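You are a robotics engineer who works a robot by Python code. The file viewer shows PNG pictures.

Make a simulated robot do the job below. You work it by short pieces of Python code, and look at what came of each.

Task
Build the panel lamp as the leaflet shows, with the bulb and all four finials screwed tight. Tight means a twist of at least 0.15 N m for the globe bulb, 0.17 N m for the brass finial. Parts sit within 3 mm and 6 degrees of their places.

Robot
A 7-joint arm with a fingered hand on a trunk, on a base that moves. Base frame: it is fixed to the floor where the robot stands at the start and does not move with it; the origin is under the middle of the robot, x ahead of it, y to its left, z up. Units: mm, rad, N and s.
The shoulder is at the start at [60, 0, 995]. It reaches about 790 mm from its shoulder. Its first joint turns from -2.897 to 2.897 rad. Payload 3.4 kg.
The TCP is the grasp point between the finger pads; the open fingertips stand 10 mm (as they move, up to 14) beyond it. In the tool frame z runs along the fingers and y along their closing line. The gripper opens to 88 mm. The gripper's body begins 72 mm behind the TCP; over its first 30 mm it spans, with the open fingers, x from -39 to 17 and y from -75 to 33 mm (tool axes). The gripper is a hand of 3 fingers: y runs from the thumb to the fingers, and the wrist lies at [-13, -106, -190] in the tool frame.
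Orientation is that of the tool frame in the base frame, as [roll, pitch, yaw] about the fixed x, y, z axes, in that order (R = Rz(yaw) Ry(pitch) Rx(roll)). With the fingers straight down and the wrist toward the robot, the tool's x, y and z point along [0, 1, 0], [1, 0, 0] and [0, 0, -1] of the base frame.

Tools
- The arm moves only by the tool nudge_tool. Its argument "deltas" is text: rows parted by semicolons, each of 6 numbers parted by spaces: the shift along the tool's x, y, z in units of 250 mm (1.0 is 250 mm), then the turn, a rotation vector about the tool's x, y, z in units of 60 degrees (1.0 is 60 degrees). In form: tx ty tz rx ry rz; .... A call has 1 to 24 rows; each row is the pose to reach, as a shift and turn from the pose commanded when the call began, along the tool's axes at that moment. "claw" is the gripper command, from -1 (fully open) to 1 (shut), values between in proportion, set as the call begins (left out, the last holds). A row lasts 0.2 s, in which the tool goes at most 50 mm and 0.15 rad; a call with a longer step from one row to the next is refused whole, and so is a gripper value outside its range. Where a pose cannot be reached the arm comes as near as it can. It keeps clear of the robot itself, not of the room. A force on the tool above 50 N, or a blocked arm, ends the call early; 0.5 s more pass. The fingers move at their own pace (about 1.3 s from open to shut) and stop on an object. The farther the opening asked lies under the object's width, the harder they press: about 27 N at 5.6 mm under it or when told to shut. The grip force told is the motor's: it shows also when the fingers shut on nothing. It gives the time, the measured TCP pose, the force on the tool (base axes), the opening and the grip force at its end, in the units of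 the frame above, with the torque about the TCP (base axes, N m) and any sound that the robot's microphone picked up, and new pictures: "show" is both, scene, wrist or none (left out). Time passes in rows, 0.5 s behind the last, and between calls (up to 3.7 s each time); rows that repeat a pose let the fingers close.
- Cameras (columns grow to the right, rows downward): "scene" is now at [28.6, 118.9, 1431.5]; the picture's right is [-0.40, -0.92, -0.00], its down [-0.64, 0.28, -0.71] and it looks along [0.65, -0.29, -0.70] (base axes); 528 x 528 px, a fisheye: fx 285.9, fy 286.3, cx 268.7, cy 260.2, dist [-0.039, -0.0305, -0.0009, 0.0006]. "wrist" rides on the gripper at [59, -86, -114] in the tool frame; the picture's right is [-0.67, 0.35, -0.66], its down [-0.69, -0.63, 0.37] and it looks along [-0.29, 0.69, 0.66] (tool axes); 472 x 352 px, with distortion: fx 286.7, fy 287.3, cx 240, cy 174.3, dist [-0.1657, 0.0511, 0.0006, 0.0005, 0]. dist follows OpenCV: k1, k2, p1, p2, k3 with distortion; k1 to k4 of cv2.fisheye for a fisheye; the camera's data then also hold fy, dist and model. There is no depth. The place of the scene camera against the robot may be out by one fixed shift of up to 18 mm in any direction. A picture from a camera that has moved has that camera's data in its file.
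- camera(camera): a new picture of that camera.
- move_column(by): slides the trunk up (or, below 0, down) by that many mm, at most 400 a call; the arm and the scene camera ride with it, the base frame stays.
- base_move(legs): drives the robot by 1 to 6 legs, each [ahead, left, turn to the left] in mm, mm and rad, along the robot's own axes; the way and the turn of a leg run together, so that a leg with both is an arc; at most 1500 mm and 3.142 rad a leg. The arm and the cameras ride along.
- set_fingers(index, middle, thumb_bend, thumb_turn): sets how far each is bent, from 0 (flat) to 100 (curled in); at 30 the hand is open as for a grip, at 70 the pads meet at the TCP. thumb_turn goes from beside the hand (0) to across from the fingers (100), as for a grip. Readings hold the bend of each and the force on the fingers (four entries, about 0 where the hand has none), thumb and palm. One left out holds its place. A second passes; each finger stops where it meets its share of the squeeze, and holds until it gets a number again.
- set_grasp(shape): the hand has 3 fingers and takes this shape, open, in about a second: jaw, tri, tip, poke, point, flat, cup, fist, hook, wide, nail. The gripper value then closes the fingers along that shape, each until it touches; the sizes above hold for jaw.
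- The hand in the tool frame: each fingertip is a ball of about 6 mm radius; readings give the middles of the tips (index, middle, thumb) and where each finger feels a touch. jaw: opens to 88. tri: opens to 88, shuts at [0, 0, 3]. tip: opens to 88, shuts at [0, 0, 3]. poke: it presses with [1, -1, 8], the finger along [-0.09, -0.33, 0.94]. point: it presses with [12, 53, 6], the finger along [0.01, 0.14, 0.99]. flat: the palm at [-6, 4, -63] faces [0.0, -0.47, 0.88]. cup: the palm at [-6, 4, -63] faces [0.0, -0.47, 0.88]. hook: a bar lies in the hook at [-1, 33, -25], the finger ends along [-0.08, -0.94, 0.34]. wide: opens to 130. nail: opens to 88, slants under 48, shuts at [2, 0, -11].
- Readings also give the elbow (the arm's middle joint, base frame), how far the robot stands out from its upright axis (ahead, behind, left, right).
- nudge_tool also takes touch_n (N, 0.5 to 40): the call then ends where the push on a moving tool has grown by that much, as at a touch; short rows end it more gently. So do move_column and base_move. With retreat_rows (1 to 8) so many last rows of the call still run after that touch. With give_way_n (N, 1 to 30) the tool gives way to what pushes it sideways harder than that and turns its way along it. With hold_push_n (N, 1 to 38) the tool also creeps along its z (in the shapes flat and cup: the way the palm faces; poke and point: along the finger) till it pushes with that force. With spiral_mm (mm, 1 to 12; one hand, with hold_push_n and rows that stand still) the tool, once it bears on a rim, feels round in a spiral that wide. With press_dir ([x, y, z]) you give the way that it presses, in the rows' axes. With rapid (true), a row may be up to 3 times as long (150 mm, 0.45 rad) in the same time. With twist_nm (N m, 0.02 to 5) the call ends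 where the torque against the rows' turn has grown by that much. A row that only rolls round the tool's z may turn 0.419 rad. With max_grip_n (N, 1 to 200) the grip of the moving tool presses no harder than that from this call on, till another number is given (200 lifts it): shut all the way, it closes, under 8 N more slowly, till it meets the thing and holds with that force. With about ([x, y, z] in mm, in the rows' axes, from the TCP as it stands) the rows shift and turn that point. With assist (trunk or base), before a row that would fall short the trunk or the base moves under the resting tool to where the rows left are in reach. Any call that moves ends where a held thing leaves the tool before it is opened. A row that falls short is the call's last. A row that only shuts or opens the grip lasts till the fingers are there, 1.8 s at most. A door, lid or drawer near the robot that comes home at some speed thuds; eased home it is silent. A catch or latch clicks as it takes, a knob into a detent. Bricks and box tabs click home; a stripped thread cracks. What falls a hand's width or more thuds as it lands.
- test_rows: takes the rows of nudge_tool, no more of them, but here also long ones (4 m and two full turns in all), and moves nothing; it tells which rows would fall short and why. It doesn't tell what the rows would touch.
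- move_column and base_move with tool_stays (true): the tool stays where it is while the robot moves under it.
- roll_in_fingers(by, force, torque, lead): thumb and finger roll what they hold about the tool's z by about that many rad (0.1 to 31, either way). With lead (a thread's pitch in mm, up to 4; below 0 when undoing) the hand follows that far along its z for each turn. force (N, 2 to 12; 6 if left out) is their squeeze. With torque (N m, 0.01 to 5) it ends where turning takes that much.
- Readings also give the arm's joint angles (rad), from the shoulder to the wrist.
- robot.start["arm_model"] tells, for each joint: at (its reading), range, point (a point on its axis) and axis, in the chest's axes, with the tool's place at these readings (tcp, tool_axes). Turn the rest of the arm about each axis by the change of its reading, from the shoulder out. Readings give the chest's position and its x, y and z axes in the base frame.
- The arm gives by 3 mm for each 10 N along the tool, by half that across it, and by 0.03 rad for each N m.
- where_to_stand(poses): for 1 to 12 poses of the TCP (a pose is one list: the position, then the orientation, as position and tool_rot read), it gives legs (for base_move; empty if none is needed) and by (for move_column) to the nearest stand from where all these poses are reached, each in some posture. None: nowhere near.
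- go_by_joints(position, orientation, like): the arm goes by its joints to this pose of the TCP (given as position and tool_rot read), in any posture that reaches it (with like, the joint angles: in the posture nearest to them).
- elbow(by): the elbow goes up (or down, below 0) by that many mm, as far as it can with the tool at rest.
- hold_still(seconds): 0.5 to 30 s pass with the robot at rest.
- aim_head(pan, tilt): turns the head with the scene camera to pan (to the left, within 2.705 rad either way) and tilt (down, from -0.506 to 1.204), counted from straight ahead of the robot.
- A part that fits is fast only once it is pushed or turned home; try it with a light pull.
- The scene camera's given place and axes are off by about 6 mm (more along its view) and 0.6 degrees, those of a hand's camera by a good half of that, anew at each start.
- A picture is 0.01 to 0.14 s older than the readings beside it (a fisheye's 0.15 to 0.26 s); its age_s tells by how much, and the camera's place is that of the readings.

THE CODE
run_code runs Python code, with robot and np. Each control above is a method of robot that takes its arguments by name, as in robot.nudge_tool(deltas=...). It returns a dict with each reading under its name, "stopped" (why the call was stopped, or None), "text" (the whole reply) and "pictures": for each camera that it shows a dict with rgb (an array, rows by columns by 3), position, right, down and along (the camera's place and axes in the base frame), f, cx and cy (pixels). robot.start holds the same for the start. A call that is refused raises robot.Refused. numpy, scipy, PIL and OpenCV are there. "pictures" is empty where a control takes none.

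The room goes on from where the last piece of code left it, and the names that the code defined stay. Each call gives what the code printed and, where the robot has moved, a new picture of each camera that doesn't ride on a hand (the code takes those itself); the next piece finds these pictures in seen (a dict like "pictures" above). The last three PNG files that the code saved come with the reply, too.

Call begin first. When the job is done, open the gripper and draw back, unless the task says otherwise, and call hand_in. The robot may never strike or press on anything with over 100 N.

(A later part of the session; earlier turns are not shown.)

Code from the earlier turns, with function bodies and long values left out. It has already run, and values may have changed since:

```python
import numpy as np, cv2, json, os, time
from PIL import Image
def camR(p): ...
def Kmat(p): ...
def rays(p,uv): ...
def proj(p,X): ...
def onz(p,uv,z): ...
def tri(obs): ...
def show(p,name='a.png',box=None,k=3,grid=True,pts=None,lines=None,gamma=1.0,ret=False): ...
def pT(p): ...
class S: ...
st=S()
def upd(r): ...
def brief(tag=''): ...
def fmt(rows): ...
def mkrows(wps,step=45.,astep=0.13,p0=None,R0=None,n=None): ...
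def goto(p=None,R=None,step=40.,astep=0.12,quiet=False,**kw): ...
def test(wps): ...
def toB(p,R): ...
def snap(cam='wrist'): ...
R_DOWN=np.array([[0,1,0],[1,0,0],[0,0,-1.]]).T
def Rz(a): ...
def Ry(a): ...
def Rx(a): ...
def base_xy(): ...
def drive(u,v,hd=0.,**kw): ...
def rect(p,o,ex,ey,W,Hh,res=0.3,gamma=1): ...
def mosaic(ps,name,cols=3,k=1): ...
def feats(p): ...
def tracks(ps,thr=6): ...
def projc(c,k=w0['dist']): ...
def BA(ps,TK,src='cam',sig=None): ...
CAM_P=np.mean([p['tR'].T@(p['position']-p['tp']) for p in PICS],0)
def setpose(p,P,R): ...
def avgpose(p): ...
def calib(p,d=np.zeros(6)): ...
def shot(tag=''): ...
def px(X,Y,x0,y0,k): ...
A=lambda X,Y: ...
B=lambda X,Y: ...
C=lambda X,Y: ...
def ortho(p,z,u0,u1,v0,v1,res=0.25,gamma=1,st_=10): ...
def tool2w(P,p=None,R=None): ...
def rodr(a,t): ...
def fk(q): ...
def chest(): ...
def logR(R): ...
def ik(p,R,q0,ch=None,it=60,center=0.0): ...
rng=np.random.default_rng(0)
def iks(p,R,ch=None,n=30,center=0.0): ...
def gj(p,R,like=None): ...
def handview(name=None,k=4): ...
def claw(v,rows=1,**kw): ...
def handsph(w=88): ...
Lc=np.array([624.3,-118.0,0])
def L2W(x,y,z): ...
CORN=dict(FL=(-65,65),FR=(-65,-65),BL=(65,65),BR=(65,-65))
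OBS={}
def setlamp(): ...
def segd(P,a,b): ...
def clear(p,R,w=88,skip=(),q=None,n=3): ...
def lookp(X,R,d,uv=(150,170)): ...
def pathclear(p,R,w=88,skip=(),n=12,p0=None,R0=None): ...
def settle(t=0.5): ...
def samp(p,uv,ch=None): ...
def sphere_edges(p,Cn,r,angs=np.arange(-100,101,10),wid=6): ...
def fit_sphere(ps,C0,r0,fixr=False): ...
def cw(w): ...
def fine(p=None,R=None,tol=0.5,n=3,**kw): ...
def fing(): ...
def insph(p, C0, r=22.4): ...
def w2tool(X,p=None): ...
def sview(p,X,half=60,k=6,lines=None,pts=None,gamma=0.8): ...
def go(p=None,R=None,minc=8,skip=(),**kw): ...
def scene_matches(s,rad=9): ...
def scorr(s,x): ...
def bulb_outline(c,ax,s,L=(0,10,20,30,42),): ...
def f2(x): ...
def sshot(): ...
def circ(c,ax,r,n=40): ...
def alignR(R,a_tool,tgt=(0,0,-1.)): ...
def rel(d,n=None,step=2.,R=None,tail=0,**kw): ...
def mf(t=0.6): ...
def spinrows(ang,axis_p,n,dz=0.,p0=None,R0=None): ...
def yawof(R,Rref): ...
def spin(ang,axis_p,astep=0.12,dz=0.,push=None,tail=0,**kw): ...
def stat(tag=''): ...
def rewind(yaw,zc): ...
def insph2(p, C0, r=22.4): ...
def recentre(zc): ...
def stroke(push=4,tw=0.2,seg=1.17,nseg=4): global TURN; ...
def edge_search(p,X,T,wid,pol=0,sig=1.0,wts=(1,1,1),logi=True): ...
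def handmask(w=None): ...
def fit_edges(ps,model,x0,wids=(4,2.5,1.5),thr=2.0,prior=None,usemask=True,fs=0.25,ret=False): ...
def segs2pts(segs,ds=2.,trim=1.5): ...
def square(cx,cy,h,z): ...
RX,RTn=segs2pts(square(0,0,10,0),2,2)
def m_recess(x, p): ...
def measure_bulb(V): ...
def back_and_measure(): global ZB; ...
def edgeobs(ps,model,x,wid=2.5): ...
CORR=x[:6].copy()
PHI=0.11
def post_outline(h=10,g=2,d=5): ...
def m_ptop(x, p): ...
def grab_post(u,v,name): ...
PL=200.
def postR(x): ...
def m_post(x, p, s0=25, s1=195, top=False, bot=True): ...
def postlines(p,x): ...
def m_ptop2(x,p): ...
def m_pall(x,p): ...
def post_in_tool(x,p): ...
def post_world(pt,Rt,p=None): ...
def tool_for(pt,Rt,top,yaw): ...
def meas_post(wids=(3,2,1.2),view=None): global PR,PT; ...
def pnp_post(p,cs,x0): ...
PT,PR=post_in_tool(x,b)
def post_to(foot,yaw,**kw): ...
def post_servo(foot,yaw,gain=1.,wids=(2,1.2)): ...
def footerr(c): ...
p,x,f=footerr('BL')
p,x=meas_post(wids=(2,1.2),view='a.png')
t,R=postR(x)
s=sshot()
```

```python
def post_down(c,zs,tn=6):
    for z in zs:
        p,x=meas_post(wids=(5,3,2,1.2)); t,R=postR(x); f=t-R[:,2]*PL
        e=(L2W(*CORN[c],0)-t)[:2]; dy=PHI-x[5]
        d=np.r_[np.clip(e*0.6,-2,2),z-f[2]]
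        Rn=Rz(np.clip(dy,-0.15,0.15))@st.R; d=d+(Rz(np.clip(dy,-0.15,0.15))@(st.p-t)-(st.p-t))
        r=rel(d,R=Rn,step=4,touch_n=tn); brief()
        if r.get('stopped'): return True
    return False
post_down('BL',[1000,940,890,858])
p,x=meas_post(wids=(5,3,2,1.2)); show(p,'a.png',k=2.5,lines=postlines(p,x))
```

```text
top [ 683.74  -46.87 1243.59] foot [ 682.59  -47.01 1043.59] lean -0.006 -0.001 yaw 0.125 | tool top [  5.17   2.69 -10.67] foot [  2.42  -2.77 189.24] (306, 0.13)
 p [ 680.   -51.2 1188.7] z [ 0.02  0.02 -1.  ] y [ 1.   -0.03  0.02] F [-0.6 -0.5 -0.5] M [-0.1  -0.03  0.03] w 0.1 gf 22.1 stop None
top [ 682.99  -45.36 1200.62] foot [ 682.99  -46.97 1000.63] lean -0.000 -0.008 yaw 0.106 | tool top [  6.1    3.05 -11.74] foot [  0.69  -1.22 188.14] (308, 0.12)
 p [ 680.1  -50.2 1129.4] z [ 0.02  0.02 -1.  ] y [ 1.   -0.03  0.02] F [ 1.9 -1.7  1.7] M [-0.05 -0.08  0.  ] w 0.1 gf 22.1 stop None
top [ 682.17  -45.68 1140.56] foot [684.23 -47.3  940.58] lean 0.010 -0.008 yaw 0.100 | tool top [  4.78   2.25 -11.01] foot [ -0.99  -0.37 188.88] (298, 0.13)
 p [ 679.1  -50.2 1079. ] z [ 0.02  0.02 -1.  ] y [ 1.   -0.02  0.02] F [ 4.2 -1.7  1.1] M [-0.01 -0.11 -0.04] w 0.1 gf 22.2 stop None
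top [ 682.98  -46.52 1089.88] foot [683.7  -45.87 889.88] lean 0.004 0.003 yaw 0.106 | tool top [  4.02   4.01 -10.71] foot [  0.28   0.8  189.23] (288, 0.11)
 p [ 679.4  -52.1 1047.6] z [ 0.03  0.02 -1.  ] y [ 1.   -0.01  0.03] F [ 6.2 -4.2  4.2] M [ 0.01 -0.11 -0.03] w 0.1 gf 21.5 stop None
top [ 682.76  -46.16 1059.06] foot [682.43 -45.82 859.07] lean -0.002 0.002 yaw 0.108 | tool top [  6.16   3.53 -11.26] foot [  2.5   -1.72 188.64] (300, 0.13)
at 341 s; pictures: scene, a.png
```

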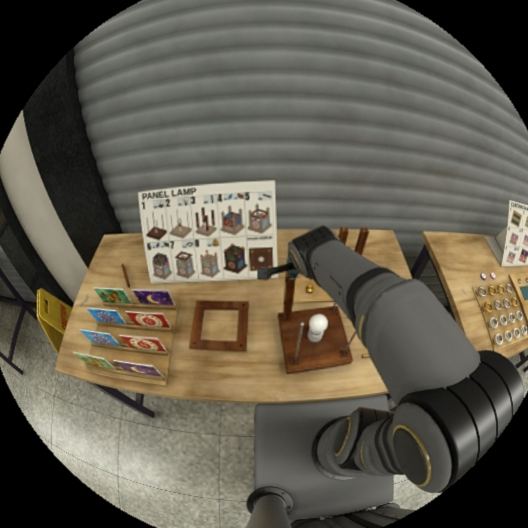

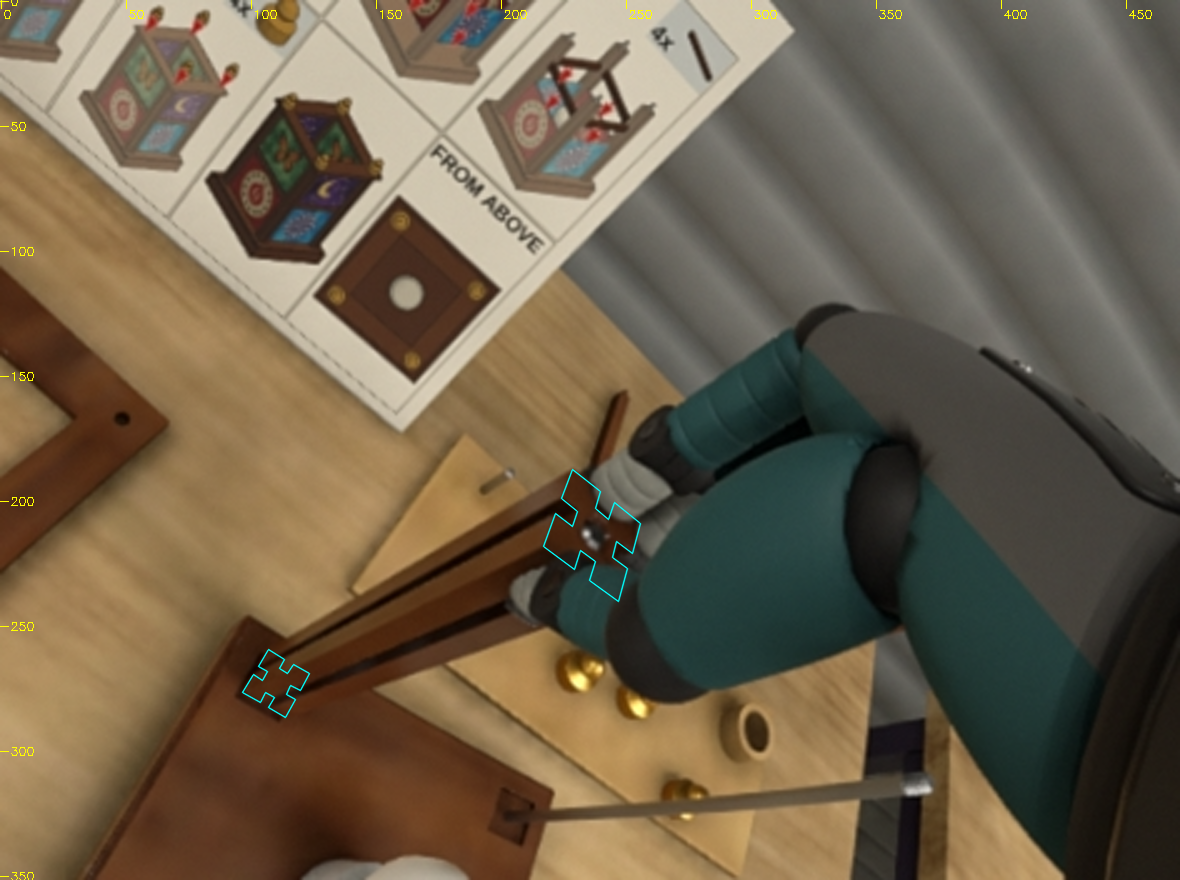

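```python
def relax(k=3.,n=4,tol=0.7,axes=(0,1)):
    for i in range(n):
        F=mf(); 
        d=np.zeros(3); d[list(axes)]=F[list(axes)]
        if np.linalg.norm(d)<tol: break
        rel(np.clip(d/k,-2,2),n=2,tail=1)
    print('relaxed',F,st.p); return F
relax()
p,x=meas_post(wids=(5,3,2,1.2))
r=rel([0,0,-18],step=1,touch_n=5); brief(); print(mf())
p,x=meas_post(wids=(5,3,2,1.2),view='a.png')
```

```text
relaxed [ 0.6  -0.28 -0.1 ] [ 678.29  -51.89 1045.3 ]
top [ 683.05  -47.4  1055.67] foot [679.38 -44.87 855.72] lean -0.018 0.013 yaw 0.119 | tool top [  4.73   4.92 -10.18] foot [  3.43  -2.88 189.66] (294, 0.18)
 p [ 680.2  -52.1 1031.7] z [ 0.02  0.02 -1.  ] y [ 1.   -0.01  0.02] F [0.  0.4 1.5] M [ 0.   -0.06  0.  ] w 0.1 gf 22.1 stop stopped in row 18: the force on the tool changed by as much as was asked; the commanded pose now lies on the row's line, as far along as the tool got
[ 0.41 -0.14  0.64]
top [ 682.4   -45.98 1043.83] foot [682.73 -45.87 843.83] lean 0.002 0.001 yaw 0.114 | tool top [  6.34   2.38 -11.97] foot [  2.66  -1.41 187.96] (285, 0.11)
at 347 s; pictures: scene, a.png
```

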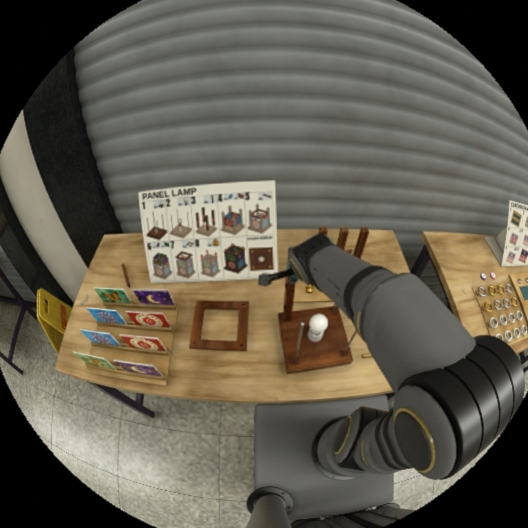

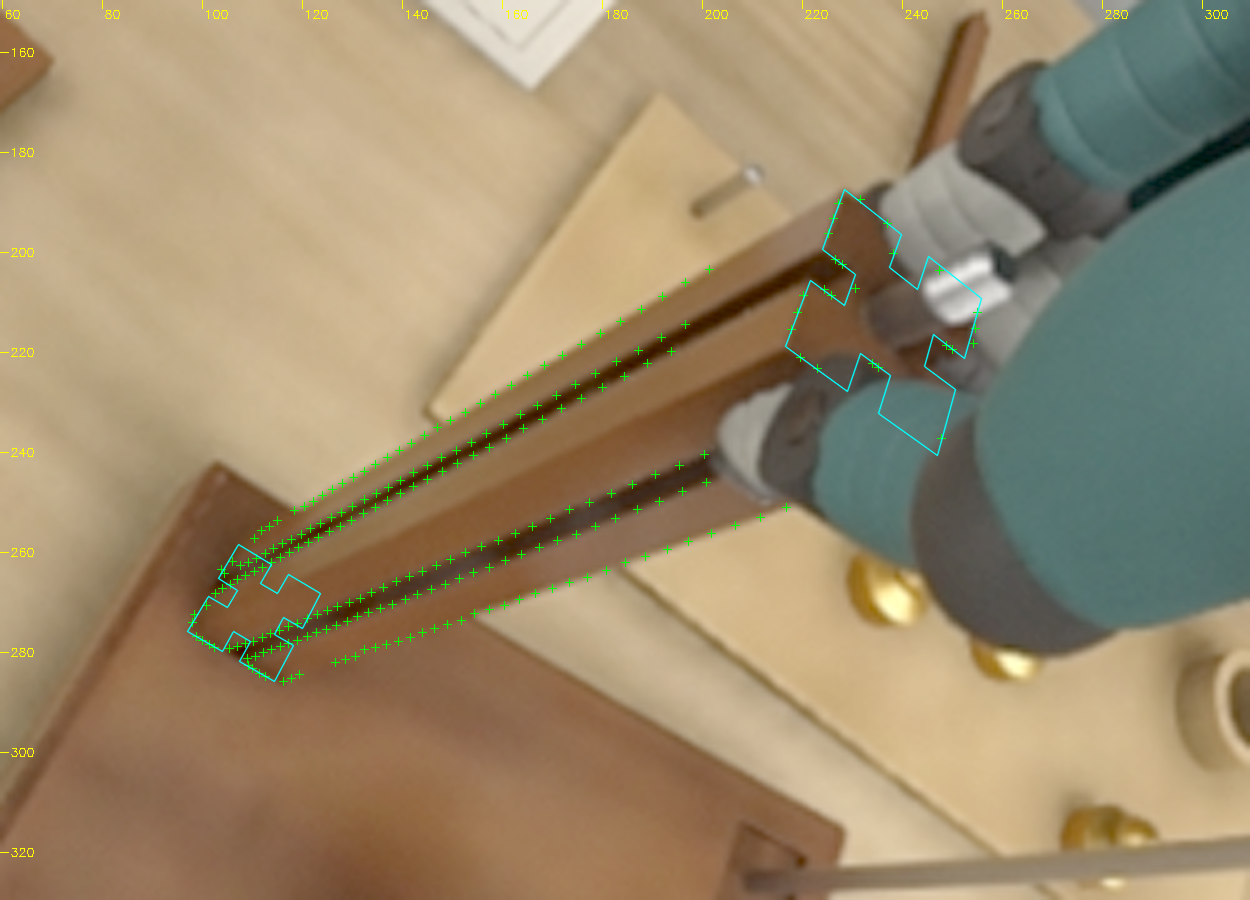

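```python
r=rel([0,0,-5],step=0.5,touch_n=6); brief(); p,x=meas_post(wids=(5,3,2,1.2))
rel([0,0,0.5],tail=1)
claw(cw(44),rows=3); brief()
OBS['postBL']=None; setlamp()
rel([0,0,45],step=12); settle(); a=shot('lamp')
go([640,-90,1130],R_DOWN,quiet=True); settle(); b=shot('lamp')
def lampfit(ps,free,posts,x0=None,ret=False,wids=(3,2,1.2)):
    def model(x,p):
        R=Rz(x[2]); X=[];T=[]
        for k in free:
            X.append(RX*1.047+[*CORN[k],852.0]); T.append(RTn)
        for k in posts:
            a,b=m_ptop(np.r_[CORN[k][0],CORN[k][1],x[3],0,10,2,4.5],p); X.append(a);T.append(b)
        return np.concatenate(X)@R.T+[x[0],x[1],0],np.concatenate(T)@R.T
    x,info=fit_edges(ps,model,[Lc[0],Lc[1],PHI,1044] if x0 is None else x0,wids=wids,prior=[9,9,.1,1]); print('lamp %.2f %.2f %.4f %.2f'%tuple(x),info); return x
lampfit([a],['BR'],['BL']); lampfit([b],['BR','FL','FR'],['BL']); lampfit([b],['BR','FL','FR'],[])
mosaic([a,b],'a.png',cols=2,k=1.8)
```

```text
p [ 680.6  -52.1 1031.7] z [ 0.02  0.02 -1.  ] y [ 1.   -0.01  0.02] F [-0.4  0.2  1.8] M [-0.03 -0.01  0.03] w 0.1 gf 21.6 stop stopped in row 8: the force on the tool changed by as much as was asked; the commanded pose now lies on the row's line, as far along as the tool got
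top [ 683.    -46.2  1043.61] foot [682.88 -45.77 843.61] lean -0.001 0.002 yaw 0.120 | tool top [  6.21   2.62 -11.73] foot [  2.44  -1.62 188.19] (285, 0.09)
 p [ 680.1  -52.  1031.9] z [ 0.02  0.02 -1.  ] y [ 1.   -0.01  0.02] F [ 0.2 -0.1 -0.2] M [ 0.02 -0.04  0.03] w 45.2 gf 0.1 stop None
lamp 626.13 -119.11 0.1285 1044.04 (27, 0.12)
lamp 624.00 -117.49 0.1126 1045.19 (94, 0.12)
lamp 623.99 -117.40 0.1134 1044.00 (52, 0.1)
at 356 s; pictures: scene, a.png
```

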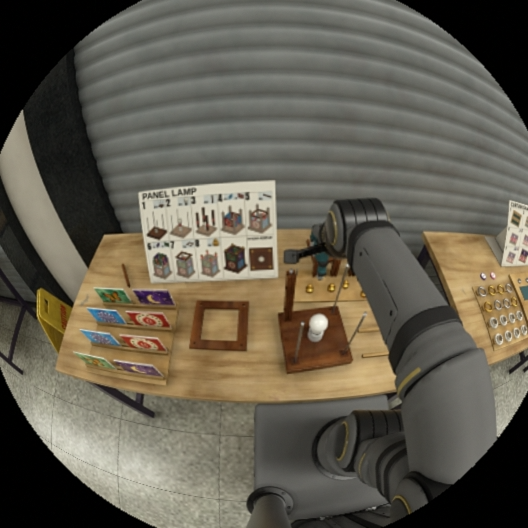

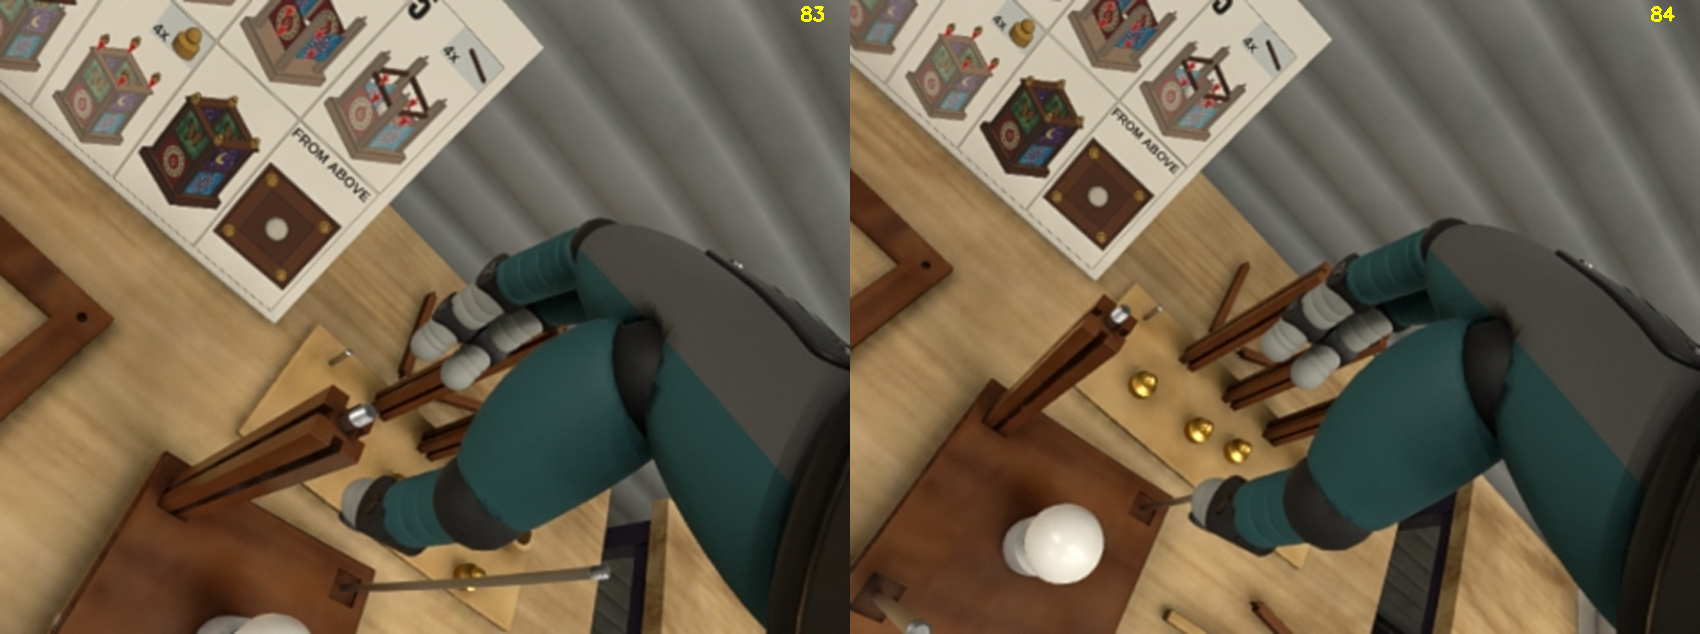

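```python
def fit_top(p,u,v,z=1024.5):
    x,info=fit_edges([p],lambda x,p:m_ptop(np.r_[x[0],x[1],z,x[2],10,2,4.5],p),[u,v,0],wids=(3,1.5),usemask=False); return x,info
def grab_post(u,v,name,force=9):
    global PT,PR
    go([u-20,v+2,1100],R_DOWN,quiet=True); go([u+1,v+2,1042],R_DOWN,quiet=True); settle(); a=shot('post')
    x,info=fit_top(a,u,v); print('post at',x,info)
    off=np.array([x[0]+1.0,x[1]+1.9,1012])-(st.p+a['position']-a['tR']@CAM_P-camR(a)@CORR[:3])/2
    rel(off,R=R_DOWN,step=6,touch_n=5)
    claw(1,rows=6,max_grip_n=force); fing(); brief(); del OBS[name]
    PT,PR=w2tool([x[0],x[1],1024.5]),st.R.T@np.eye(3)
    return meas_post(wids=(5,3,2,1.2),view='a.png')
p,x=grab_post(849.7,-143.7,'P2')
```

```text
post at [ 849.62 -143.65    0.  ] (39, 0.15)
w 8.0 gf 8.4 tips [[4.4, 7.4, 4.2], [-9.8, 9.1, 3.3], [-1.2, -16.5, 2.8]] ff [7.4, 1.8, 0.0, 0.0, 9.0, 0.0] bend [67.0, 68.0, 62.0, 100.0]
 p [ 851.3 -142.1 1012.8] z [ 0. -0. -1.] y [ 1. -0.  0.] F [-0.3 -0.2  0.4] M [-0.   -0.02 -0.02] w 8.0 gf 8.4 stop None
top [ 851.36 -146.33 1021.97] foot [ 851.88 -145.76  821.98] lean 0.003 0.003 yaw 0.055 | tool top [-4.23  0.09 -9.17] foot [ -3.67   0.5  190.82] (180, 0.32)
at 364 s; pictures: scene, a.png
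```

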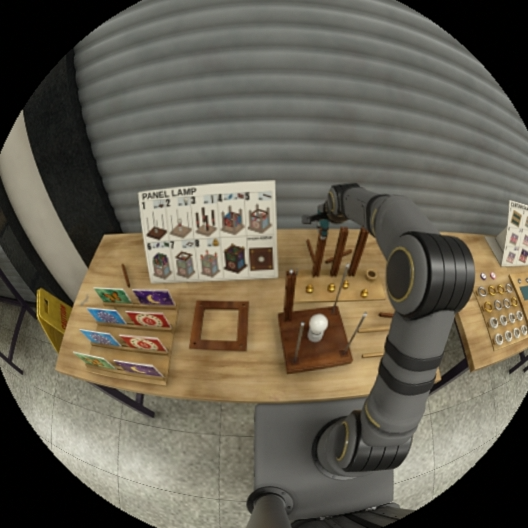

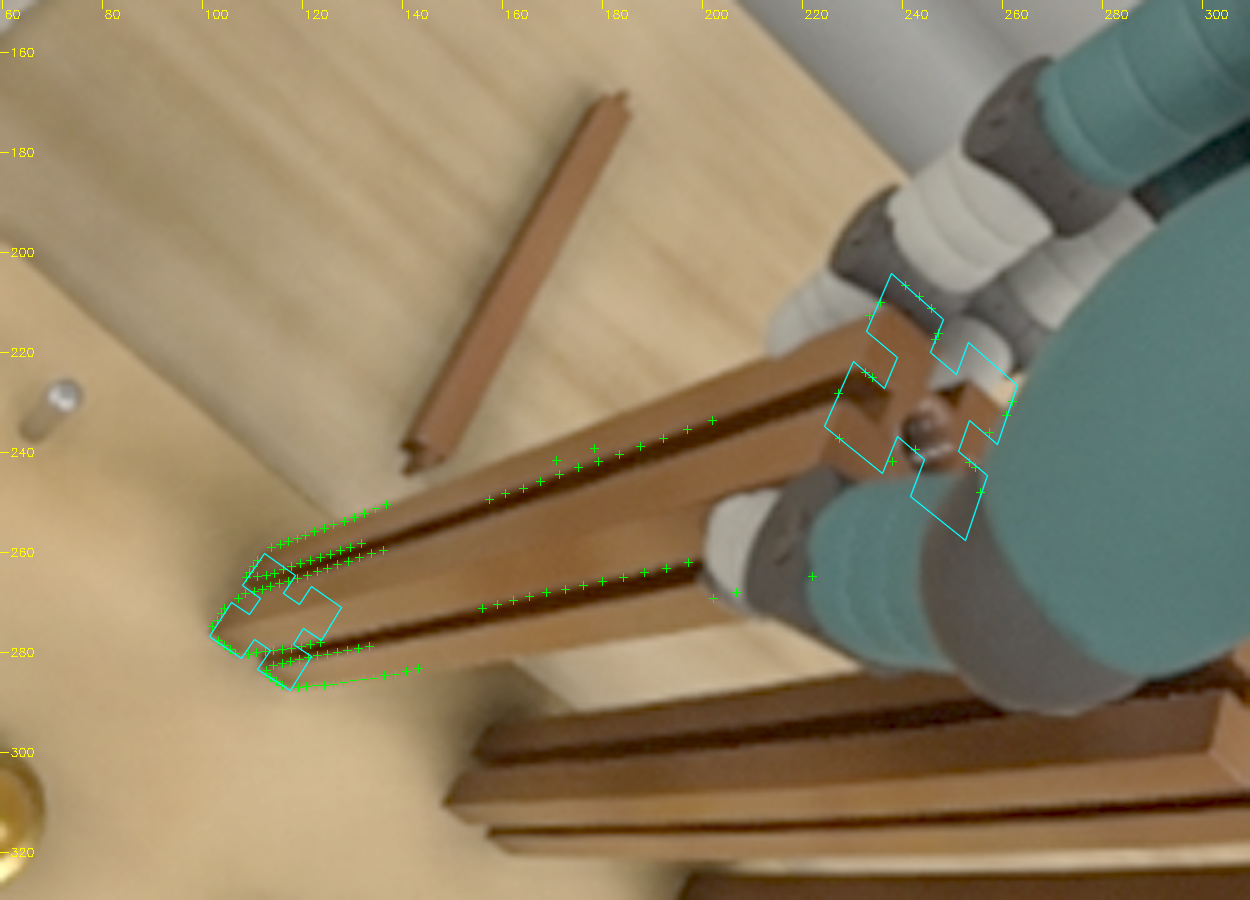

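```python
def gradmaps(p):
    if 'gx' not in p:
        c=np.sqrt(p['rgb'].astype(np.float32)+4)*16; c=cv2.GaussianBlur(c,(0,0),0.8)
        p['gx']=cv2.Sobel(c,cv2.CV_32F,1,0,ksize=3)/8; p['gy']=cv2.Sobel(c,cv2.CV_32F,0,1,ksize=3)/8
    return p['gx'],p['gy']
def escore(p,X,T,cap=12):
    gx,gy=gradmaps(p); uv=proj(p,X); tt=proj(p,X+T*0.5)-uv; tt/=np.linalg.norm(tt,axis=1)[:,None]+1e-9
    m=uv.astype(np.float32)[None]
    a=cv2.remap(gx,m[...,0],m[...,1],cv2.INTER_LINEAR)[0]; b=cv2.remap(gy,m[...,0],m[...,1],cv2.INTER_LINEAR)[0]
    n=np.abs(-tt[:,1,None]*a+tt[:,0,None]*b).mean(1); t=np.abs(tt[:,0,None]*a+tt[:,1,None]*b).mean(1)
    return np.clip(n-t,0,cap).mean()
def search(ps,model,x0,sig,n=400,rounds=4,keep=12):
    sig=np.array(sig,float); pop=[np.array(x0,float)]; sc=lambda x:sum(escore(p,*model(x,p)) for p in ps)
    best=[(sc(pop[0]),pop[0])]
    for r in range(rounds):
        for i in range(n if r==0 else n//2):
            x=best[i%len(best) if r else 0][1]+sig*rng.normal(size=len(sig))*(0.45**r); 
            pop.append((sc(x),x))
        best=sorted(best+pop[1:],key=lambda a:-a[0])[:keep]; pop=pop[:1]
    return best[0][1],best[0][0]
_cache={}
def m_pall(x,p):
    t,R=postR(x); c=R.T@(p['position']-t); k=m_post.sg.setdefault(id(p),(np.sign(c[0]),np.sign(c[1])))
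    if k not in _cache:
        x0=np.zeros(6); a,b=m_post(x0,p); c_,d=m_ptop2(x0,p); _cache[k]=(np.r_[a,c_,c_],np.r_[b,d,d])
    X,T=_cache[k]; return X@R.T+t,T@R.T
def meas_post(wids=(2,1.2),view=None,wide=False):
    global PT,PR
    p=shot('post held'); m_post.sg={}; x0=post_world(PT,PR,p)
    x,info,E=fit_edges([p],m_pall,x0,wids=(3,2,1.2),usemask=False,prior=[5,5,2,.1,.1,.1],ret=True)
    if wide or info[0]<255 or info[1]>0.2:
        def m2(y,p):  # top and foot vary independently
            return m_pall(np.r_[y[:3],(y[3]-y[0])/PL,(y[4]-y[1])/PL,y[5]],p)
        y,s=search([p],m2,np.r_[x0[:3],x0[:2]+x0[3:5]*PL,x0[5]],[4,4,0.3,3,3,0.08],n=1200)
        x,info,E=fit_edges([p],m_pall,np.r_[y[:3],(y[3:5]-y[:2])/PL,y[5]],wids=(2,1.5,1.2),usemask=False,prior=[5,5,2,.1,.1,.1],ret=True)
    good=info[0]>=240 and info[1]<0.22
    if view or not good: show(p,view or 'a.png',box=(60,150,310,330),k=5,gamma=0.55,pts=E[0][1][E[0][3]],lines=postlines(p,x))
    if not good: raise RuntimeError('post fit lost %s'%(info,))
    PT,PR=post_in_tool(x,p); t,R=postR(x)
    print('top',t,'foot',t-R[:,2]*PL,'lean %.3f %.3f yaw %.3f'%tuple(x[3:]),'| tool top',PT,'foot',PT-PR[:,2]*PL,info)
    return p,x
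PT,PR=w2tool([849.6,-143.7,1024.5]),st.R.T@np.eye(3)
t0=time.time(); p,x=meas_post(view='a.png'); print(time.time()-t0)
```

```text
top [ 845.57 -146.41 1024.26] foot [ 851.44 -145.03  824.35] lean 0.029 0.007 yaw 0.039 | tool top [ -4.32  -5.69 -11.46] foot [ -2.94   0.06 188.45] (295, 0.15)
4.157886266708374
at 364 s; pictures: a.png
```

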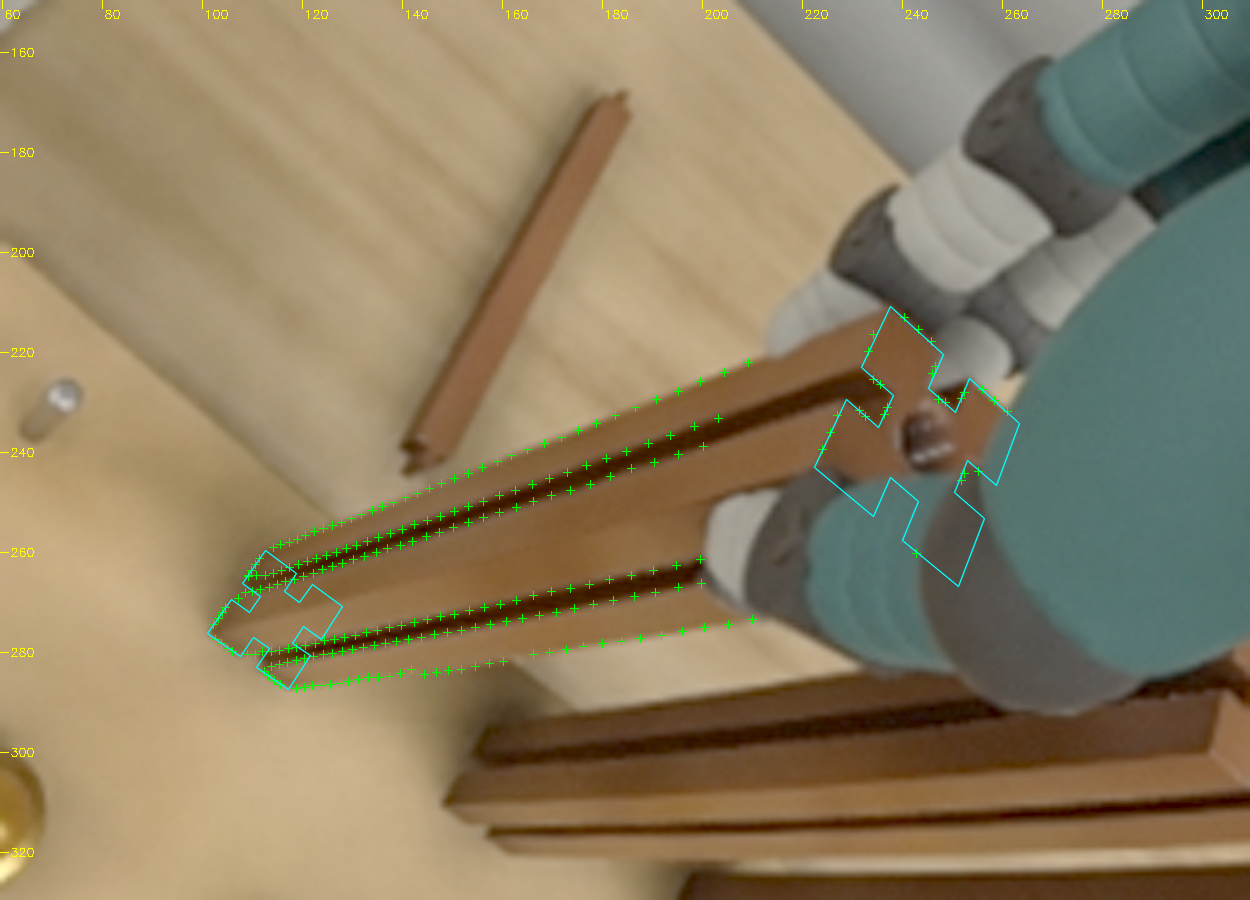

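```python
BIAS=np.array([1.2,-0.5,0])
def upright_lift(u,v):
    p_,R_=tool_for(PT,PR,np.array([u,v,1024.2])+BIAS,0)
    rel(p_-st.p,n=4,R=R_,tail=2); print(mf()); meas_post()
    r=rel([0,0,40],step=3,touch_n=6); brief(); fing(); meas_post()
    if r.get('stopped'): raise RuntimeError('stuck')
    r=rel([0,0,40],step=8); brief(); fing(); meas_post(view='a.png')
upright_lift(849.6,-143.7)
```

```text
[-0.26  0.26  0.71]
top [ 851.66 -143.42 1023.74] foot [ 851.39 -145.37  823.75] lean -0.001 -0.010 yaw -0.009 | tool top [ -3.78  -5.4  -11.36] foot [ -3.14  -0.28 188.58] (296, 0.13)
 p [ 855.5 -139.3 1050.8] z [-0.03 -0.01 -1.  ] y [ 1.   -0.04 -0.03] F [ 0.5  0.1 -0.6] M [ 0.01 -0.06  0.03] w 7.0 gf 9.1 stop None
w 7.0 gf 9.1 tips [[4.4, 7.4, 4.2], [-9.9, 8.6, 4.1], [-0.5, -17.1, 4.0]] ff [8.4, 1.3, 0.0, 0.0, 9.7, 0.1] bend [67.0, 67.0, 62.0, 100.0]
top [ 851.45 -144.04 1061.87] foot [ 847.22 -141.42  861.94] lean -0.021 0.013 yaw -0.024 | tool top [ -5.07  -4.17 -10.9 ] foot [ -0.02  -3.17 189.03] (300, 0.12)
 p [ 856.1 -141.2 1094. ] z [-0.03 -0.01 -1.  ] y [ 1.   -0.04 -0.03] F [ 1.1 -0.2 -0.3] M [ 0.02  0.02 -0.01] w 7.0 gf 9.2 stop None
w 7.0 gf 9.2 tips [[4.4, 7.4, 4.2], [-9.9, 8.6, 4.1], [-0.5, -17.1, 4.0]] ff [8.3, 1.3, 0.1, 0.1, 9.6, 0.0] bend [67.0, 67.0, 62.0, 100.0]
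top [ 851.93 -145.47 1103.73] foot [ 847.36 -142.75  903.8 ] lean -0.023 0.014 yaw -0.021 | tool top [-4.57 -4.25 -9.56] foot [  0.58  -3.61 190.37] (297, 0.13)
at 371 s; pictures: scene, a.png
```

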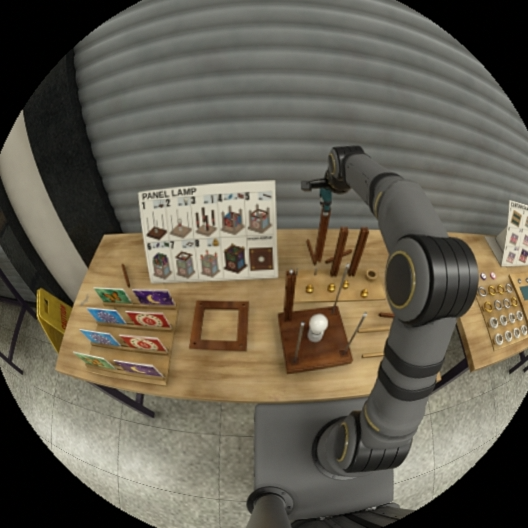

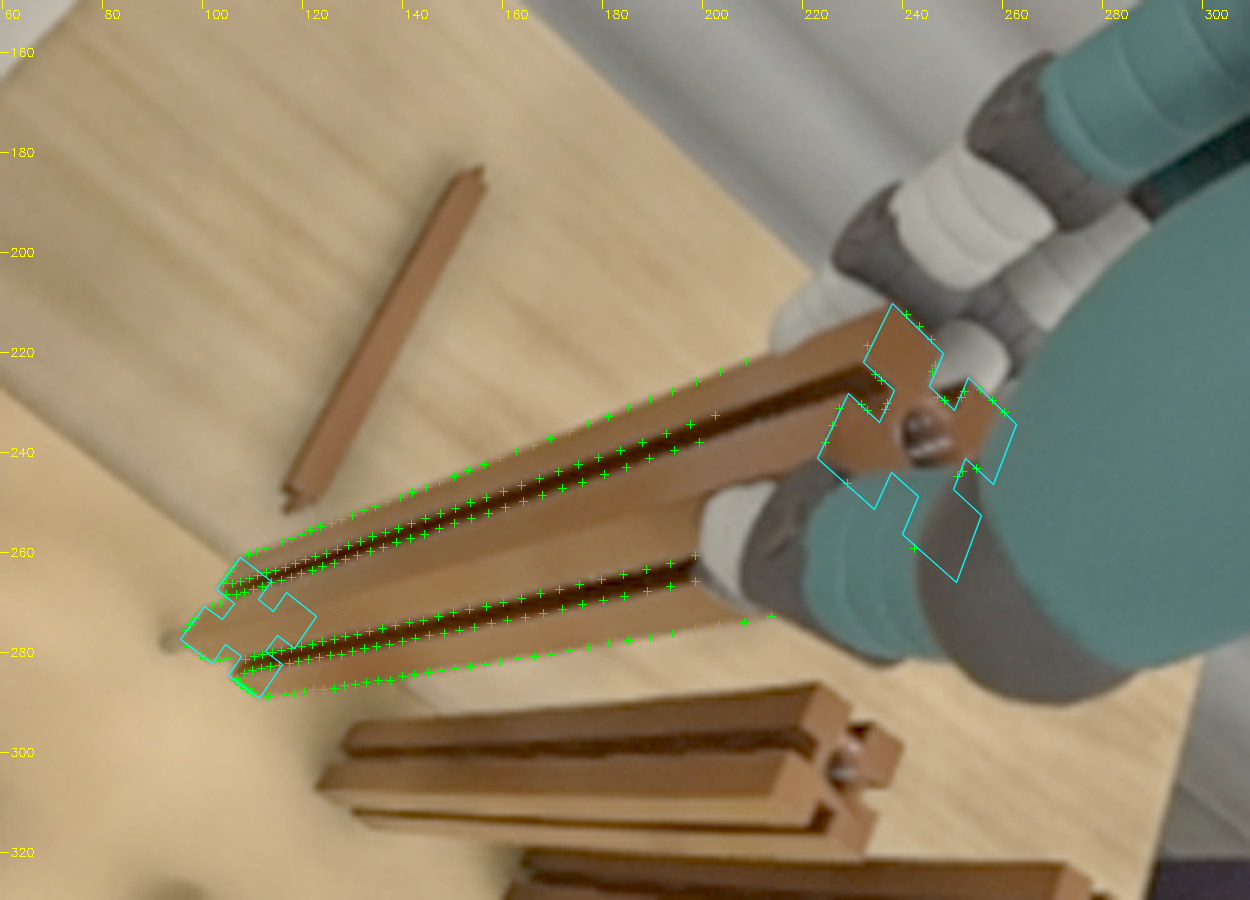

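```python
def foot_of(x): t,R=postR(x); return t-R[:,2]*PL
def post_approach(c):
    tgt=L2W(*CORN[c],0)+BIAS
    f=tool2w(PT-PR[:,2]*PL)[0]
    post_to([f[0]-45,f[1],1095],PHI/2,step=20,quiet=True)
    post_to(tgt+[0,0,1095],PHI,step=20,quiet=True); settle()
    post_servo(tgt+[0,0,1075],PHI)
    est=None
    for i,z in enumerate((1068,1064,1062,1061)):
        p,x=meas_post(); f=foot_of(x); e=(f-tgt)[:2]
        est=e if est is None else est+(e-est)/(min(i,2)+1); print('  err',e,'est',est)
        rel(np.r_[-est,z-f[2]],step=2.5,tail=1); est=est*0
    r=rel([0,0,-18],step=1,touch_n=2.5); brief()
    p,x=meas_post(); f=foot_of(x); print('foot z',f[2],'err',(f-tgt)[:2]); return f[2]<1050 and np.linalg.norm((f-tgt)[:2])<3
ok=post_approach('BR'); print(ok)
```

```text
goto err 3.1 0.009 p [ 805.7 -137.9 1282.3] z [ 0.   -0.02 -1.  ] y [ 1.    0.04 -0.  ] F [-0.3  0.3 -0.8] M [ 0.   -0.03  0.01] w 7.0 gf 8.9 stop None
top [ 698.91 -176.27 1296.22] foot [ 696.67 -174.58 1096.24] lean -0.011 0.008 yaw 0.125 | tool top [ -4.68  -3.64 -10.17] foot [  2.42  -4.38 189.7 ] (298, 0.13)
top [ 696.05 -175.62 1276.25] foot [ 695.66 -175.35 1076.25] lean -0.002 0.001 yaw 0.117 | tool top [-5.85 -3.24 -9.67] foot [  1.26  -4.52 190.2 ] (296, 0.12)
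  err [-1.18 -0.07] est [-1.18 -0.07]
top [ 696.41 -174.74 1267.58] foot [ 693.69 -173.54 1067.6 ] lean -0.014 0.006 yaw 0.139 | tool top [-5.35 -3.23 -9.92] foot [  2.88  -6.74 189.88] (291, 0.15)
  err [-3.15  1.74] est [-1.58  0.87]
top [ 699.04 -175.75 1263.82] foot [ 696.68 -180.16 1063.88] lean -0.012 -0.022 yaw 0.120 | tool top [ -5.04  -4.02 -10.37] foot [ -2.42  -7.67 189.57] (280, 0.16)
  err [-0.16 -4.89] est [-0.05 -1.63]
top [ 698.54 -174.21 1261.95] foot [ 695.3  -179.01 1062.03] lean -0.016 -0.024 yaw 0.116 | tool top [ -4.89  -2.88 -11.  ] foot [ -2.6   -7.45 188.93] (302, 0.17)
  err [-1.55 -3.74] est [-0.52 -1.25]
 p [ 702.7 -168.1 1231.9] z [ 0.01 -0.03 -1.  ] y [1.   0.09 0.01] F [-0.4 -0.5 -0.3] M [ 0.   -0.01 -0.01] w 8.6 gf 9.3 stop None
top [ 699.61 -173.12 1243.41] foot [ 697.97 -175.95 1043.44] lean -0.008 -0.014 yaw 0.117 | tool top [ -5.09  -3.42 -11.37] foot [ -0.97  -6.62 188.57] (302, 0.18)
foot z 1043.4355118002336 err [ 1.13 -0.68]
True
at 385 s; pictures: scene
```

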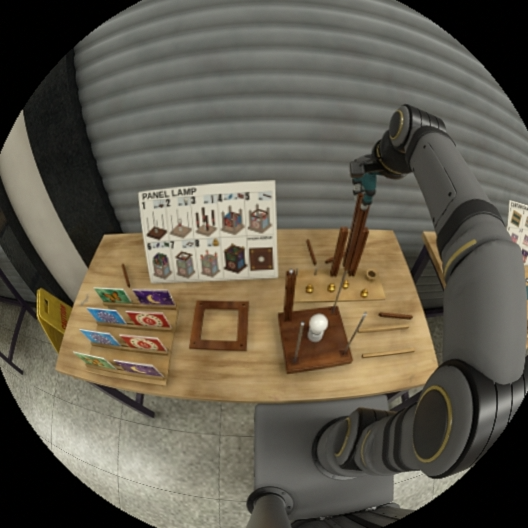

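```python
def post_down(c):
    tgt=L2W(*CORN[c],0)+BIAS
    for z in (1000,950,900,858):
        p,x=meas_post(); t,R=postR(x); f=t-R[:,2]*PL
        F=mf(); e=(tgt-t)[:2]; dy=np.clip(PHI-x[5],-0.15,0.15)
        lat=np.clip(e*0.7,-2,2) if z>=950 else np.clip(F[:2]/3+e*0.2,-2,2)
        d=np.r_[lat,z-f[2]]+(Rz(dy)@(st.p-t)-(st.p-t))
        r=rel(d,R=Rz(dy)@st.R,step=4,touch_n=5); brief()
        if r.get('stopped'): relax(); 
    relax(); p,x=meas_post(); t,R=postR(x); dy=PHI-x[5]
    if abs(dy)>0.015: rel(Rz(dy)@(st.p-t)-(st.p-t),R=Rz(dy)@st.R,n=2,tail=1)
    r=rel([0,0,840-(t[2]-PL)],step=1,touch_n=4); brief(); p,x=meas_post(view='a.png'); return x[2]
def post_release(c):
    rel([0,0,0.5],tail=1); claw(cw(44),rows=3)
    OBS['post'+c]=None; setlamp(); rel([0,0,50],step=12); brief()
z=post_down('BR'); print(z)
```

```text
top [ 699.59 -173.12 1243.42] foot [ 697.96 -175.95 1043.45] lean -0.008 -0.014 yaw 0.118 | tool top [ -5.08  -3.44 -11.38] foot [ -0.96  -6.63 188.55] (298, 0.17)
 p [ 700.  -169.8 1189.9] z [ 0.01 -0.04 -1.  ] y [1.   0.08 0.  ] F [ 0.6  0.2 -0.1] M [ 0.01 -0.04  0.  ] w 8.5 gf 8.6 stop None
top [ 697.33 -175.7  1200.26] foot [ 698.14 -176.59 1000.27] lean 0.004 -0.004 yaw 0.146 | tool top [ -6.05  -3.11 -10.17] foot [ -0.    -2.89 189.74] (293, 0.12)
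 p [ 700.6 -170.1 1139.3] z [ 0.01 -0.04 -1.  ] y [1.   0.04 0.01] F [-0.   0.1  0. ] M [ 0.   -0.03  0.01] w 8.9 gf 8.6 stop None
top [ 696.46 -174.98 1150.23] foot [ 696.52 -176.39  950.24] lean 0.000 -0.007 yaw 0.088 | tool top [ -5.11  -4.21 -10.79] foot [  0.88  -6.13 189.11] (293, 0.14)
 p [ 700.3 -170.  1088.3] z [ 0.01 -0.04 -1.  ] y [1.   0.06 0.  ] F [ 0.4 -0.2 -0.4] M [ 0.05 -0.05  0.  ] w 9.0 gf 9.2 stop None
top [ 697.23 -175.35 1099.2 ] foot [ 696.96 -176.43  899.2 ] lean -0.001 -0.005 yaw 0.105 | tool top [ -5.57  -3.36 -10.71] foot [  0.76  -4.21 189.19] (288, 0.15)
 p [ 700.3 -170.3 1046.7] z [ 0.01 -0.04 -1.  ] y [1.   0.07 0.  ] F [ 1.1 -0.6 -1.1] M [-0.01 -0.02 -0.01] w 8.6 gf 9.2 stop None
relaxed [-0.11  0.54 -0.7 ] [ 700.37 -170.39 1046.4 ]
top [ 697.31 -175.76 1056.96] foot [ 696.05 -175.12  856.97] lean -0.006 0.003 yaw 0.122 | tool top [ -5.57  -3.37 -10.36] foot [  2.95  -5.29 189.44] (293, 0.14)
 p [ 701.6 -169.6 1032.1] z [ 0.01 -0.04 -1.  ] y [1.   0.06 0.01] F [0.5 0.7 2.1] M [ 0.03  0.   -0.05] w 8.6 gf 8.5 stop None
top [ 697.89 -175.33 1043.59] foot [ 697.84 -175.37  843.59] lean -0.000 -0.000 yaw 0.119 | tool top [ -5.94  -3.95 -11.29] foot [  1.81  -5.13 188.56] (278, 0.13)
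1043.586255070167
at 403 s; pictures: scene, a.png
```

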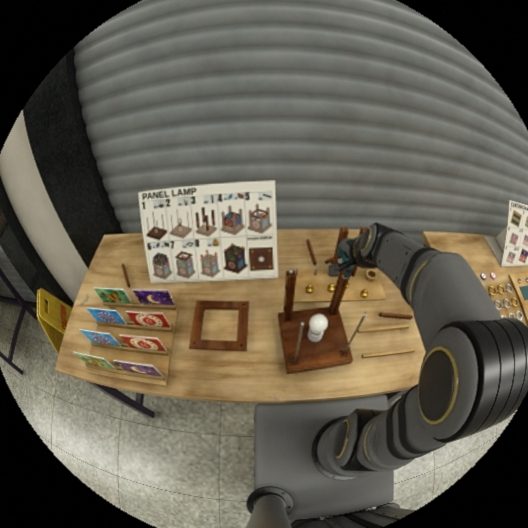

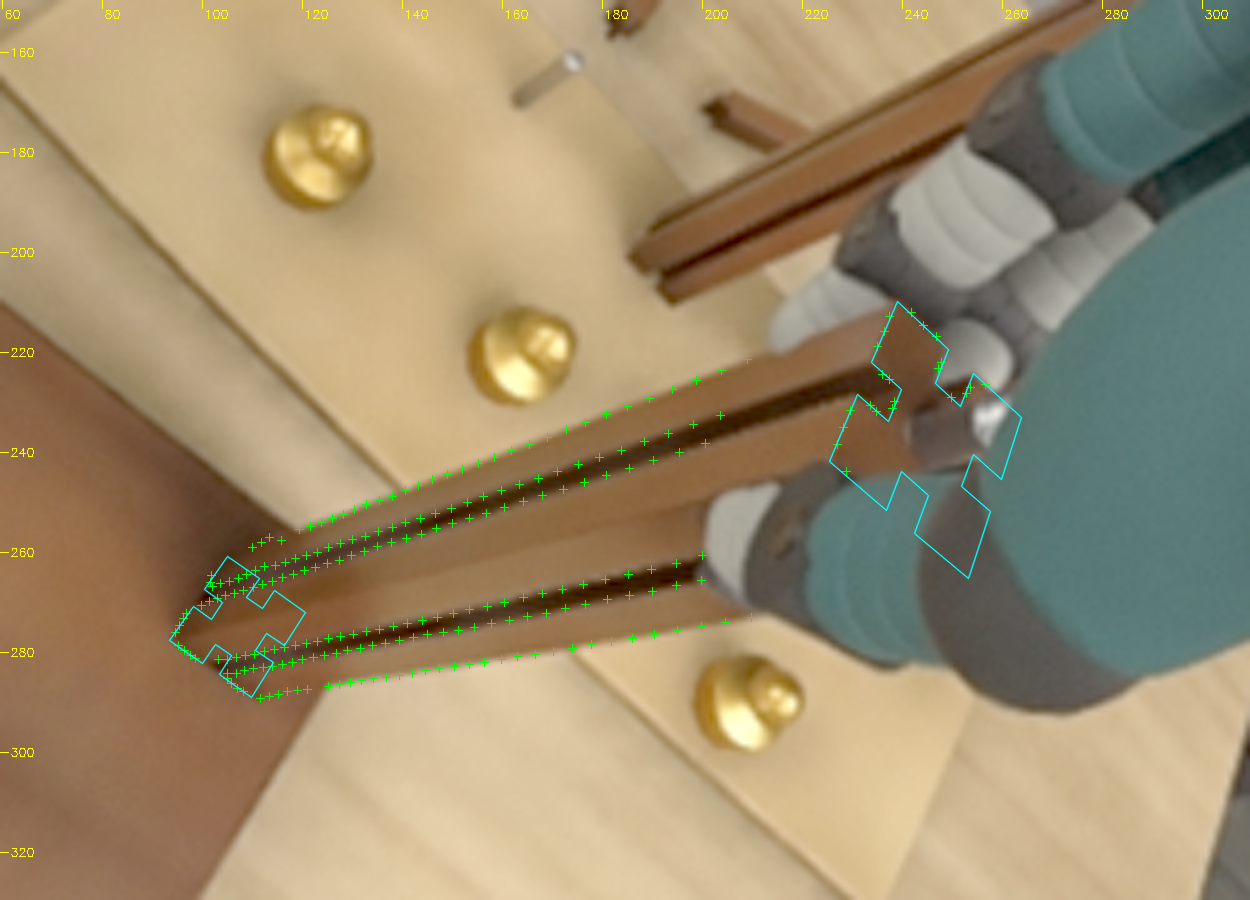

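```python
post_release('BR')
def tcp_est(a):
    P,R=avgpose(a); return P-a['tR']@CAM_P
def grab_post(u,v,name,force=9):
    global PT,PR
    go([u-30,v+2,1100],R_DOWN,quiet=True); go([u+4,v+2,1042],R_DOWN,quiet=True); settle(); a=shot('post')
    x,info=fit_top(a,u,v); print('post at',x,info)
    rel(np.array([x[0]+4.5,x[1]+2.0,1012])-tcp_est(a),R=R_DOWN,step=6,touch_n=5)
    claw(1,rows=6,max_grip_n=force); fing(); brief(); del OBS[name]
    PT,PR=w2tool([x[0],x[1],1024.5]),st.R.T@np.eye(3)
    meas_post(); return x
x=grab_post(849.6,-203.7,'P3')
upright_lift(849.6,-203.7)
```

```text
p [ 700.9 -170.9 1080.9] z [ 0.01 -0.04 -1.  ] y [1.   0.06 0.  ] F [-0.5  0.4 -0.2] M [0.04 0.03 0.  ] w 43.6 gf 0.1 stop None
post at [ 850.04 -204.26    0.  ] (34, 0.14)
w 13.2 gf 9.0 tips [[5.0, 11.4, 3.2], [-9.1, 8.7, 2.6], [0.1, -12.9, 2.1]] ff [3.9, 3.2, 0.0, 0.0, 10.7, 0.0] bend [67.0, 67.0, 63.0, 100.0]
 p [ 854.5 -202.7 1011.6] z [-0. -0. -1.] y [ 1. -0. -0.] F [-0.9 -0.6  1. ] M [ 0.    0.   -0.02] w 13.2 gf 9.0 stop None
top [ 852.1  -204.64 1022.95] foot [ 851.48 -205.61  822.95] lean -0.003 -0.005 yaw -0.091 | tool top [ -1.95  -2.41 -11.34] foot [ -2.73  -2.51 188.66] (297, 0.09)
[-0.07 -0.05  0.08]
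top [ 849.55 -203.54 1023.9 ] foot [ 850.53 -204.11  823.9 ] lean 0.005 -0.003 yaw -0.022 | tool top [ -2.36  -2.39 -11.  ] foot [ -3.62  -0.95 188.99] (301, 0.11)
 p [ 853.1 -201.4 1053.2] z [-0.  0. -1.] y [ 1.    0.09 -0.  ] F [-0.2 -0.1  0.1] M [-0.02 -0.03 -0.02] w 12.6 gf 8.8 stop None
w 12.6 gf 8.8 tips [[5.0, 11.4, 3.2], [-9.1, 8.7, 2.6], [0.8, -13.5, 1.9]] ff [4.1, 2.9, 0.0, 0.1, 11.3, 0.0] bend [66.0, 67.0, 63.0, 100.0]
top [ 850.11 -203.62 1063.92] foot [ 850.94 -203.29  863.93] lean 0.004 0.002 yaw -0.026 | tool top [ -1.96  -3.17 -10.72] foot [ -2.31  -1.79 189.27] (296, 0.11)
 p [ 851.9 -201.7 1094.9] z [-0.  0. -1.] y [ 1.    0.09 -0.  ] F [-0.6 -0.6  1. ] M [ 0.03  0.02 -0.01] w 12.6 gf 9.1 stop None
w 12.6 gf 9.1 tips [[5.0, 11.4, 3.2], [-9.1, 8.7, 2.6], [0.8, -13.5, 1.9]] ff [4.2, 3.0, 0.0, 0.1, 11.4, 0.0] bend [66.0, 67.0, 63.0, 100.0]
top [ 849.98 -203.42 1105.04] foot [ 851.44 -203.39  905.04] lean 0.007 0.000 yaw -0.025 | tool top [ -1.49  -2.1  -10.14] foot [ -2.19  -0.12 189.85] (304, 0.11)
at 421 s; pictures: scene, a.png
```

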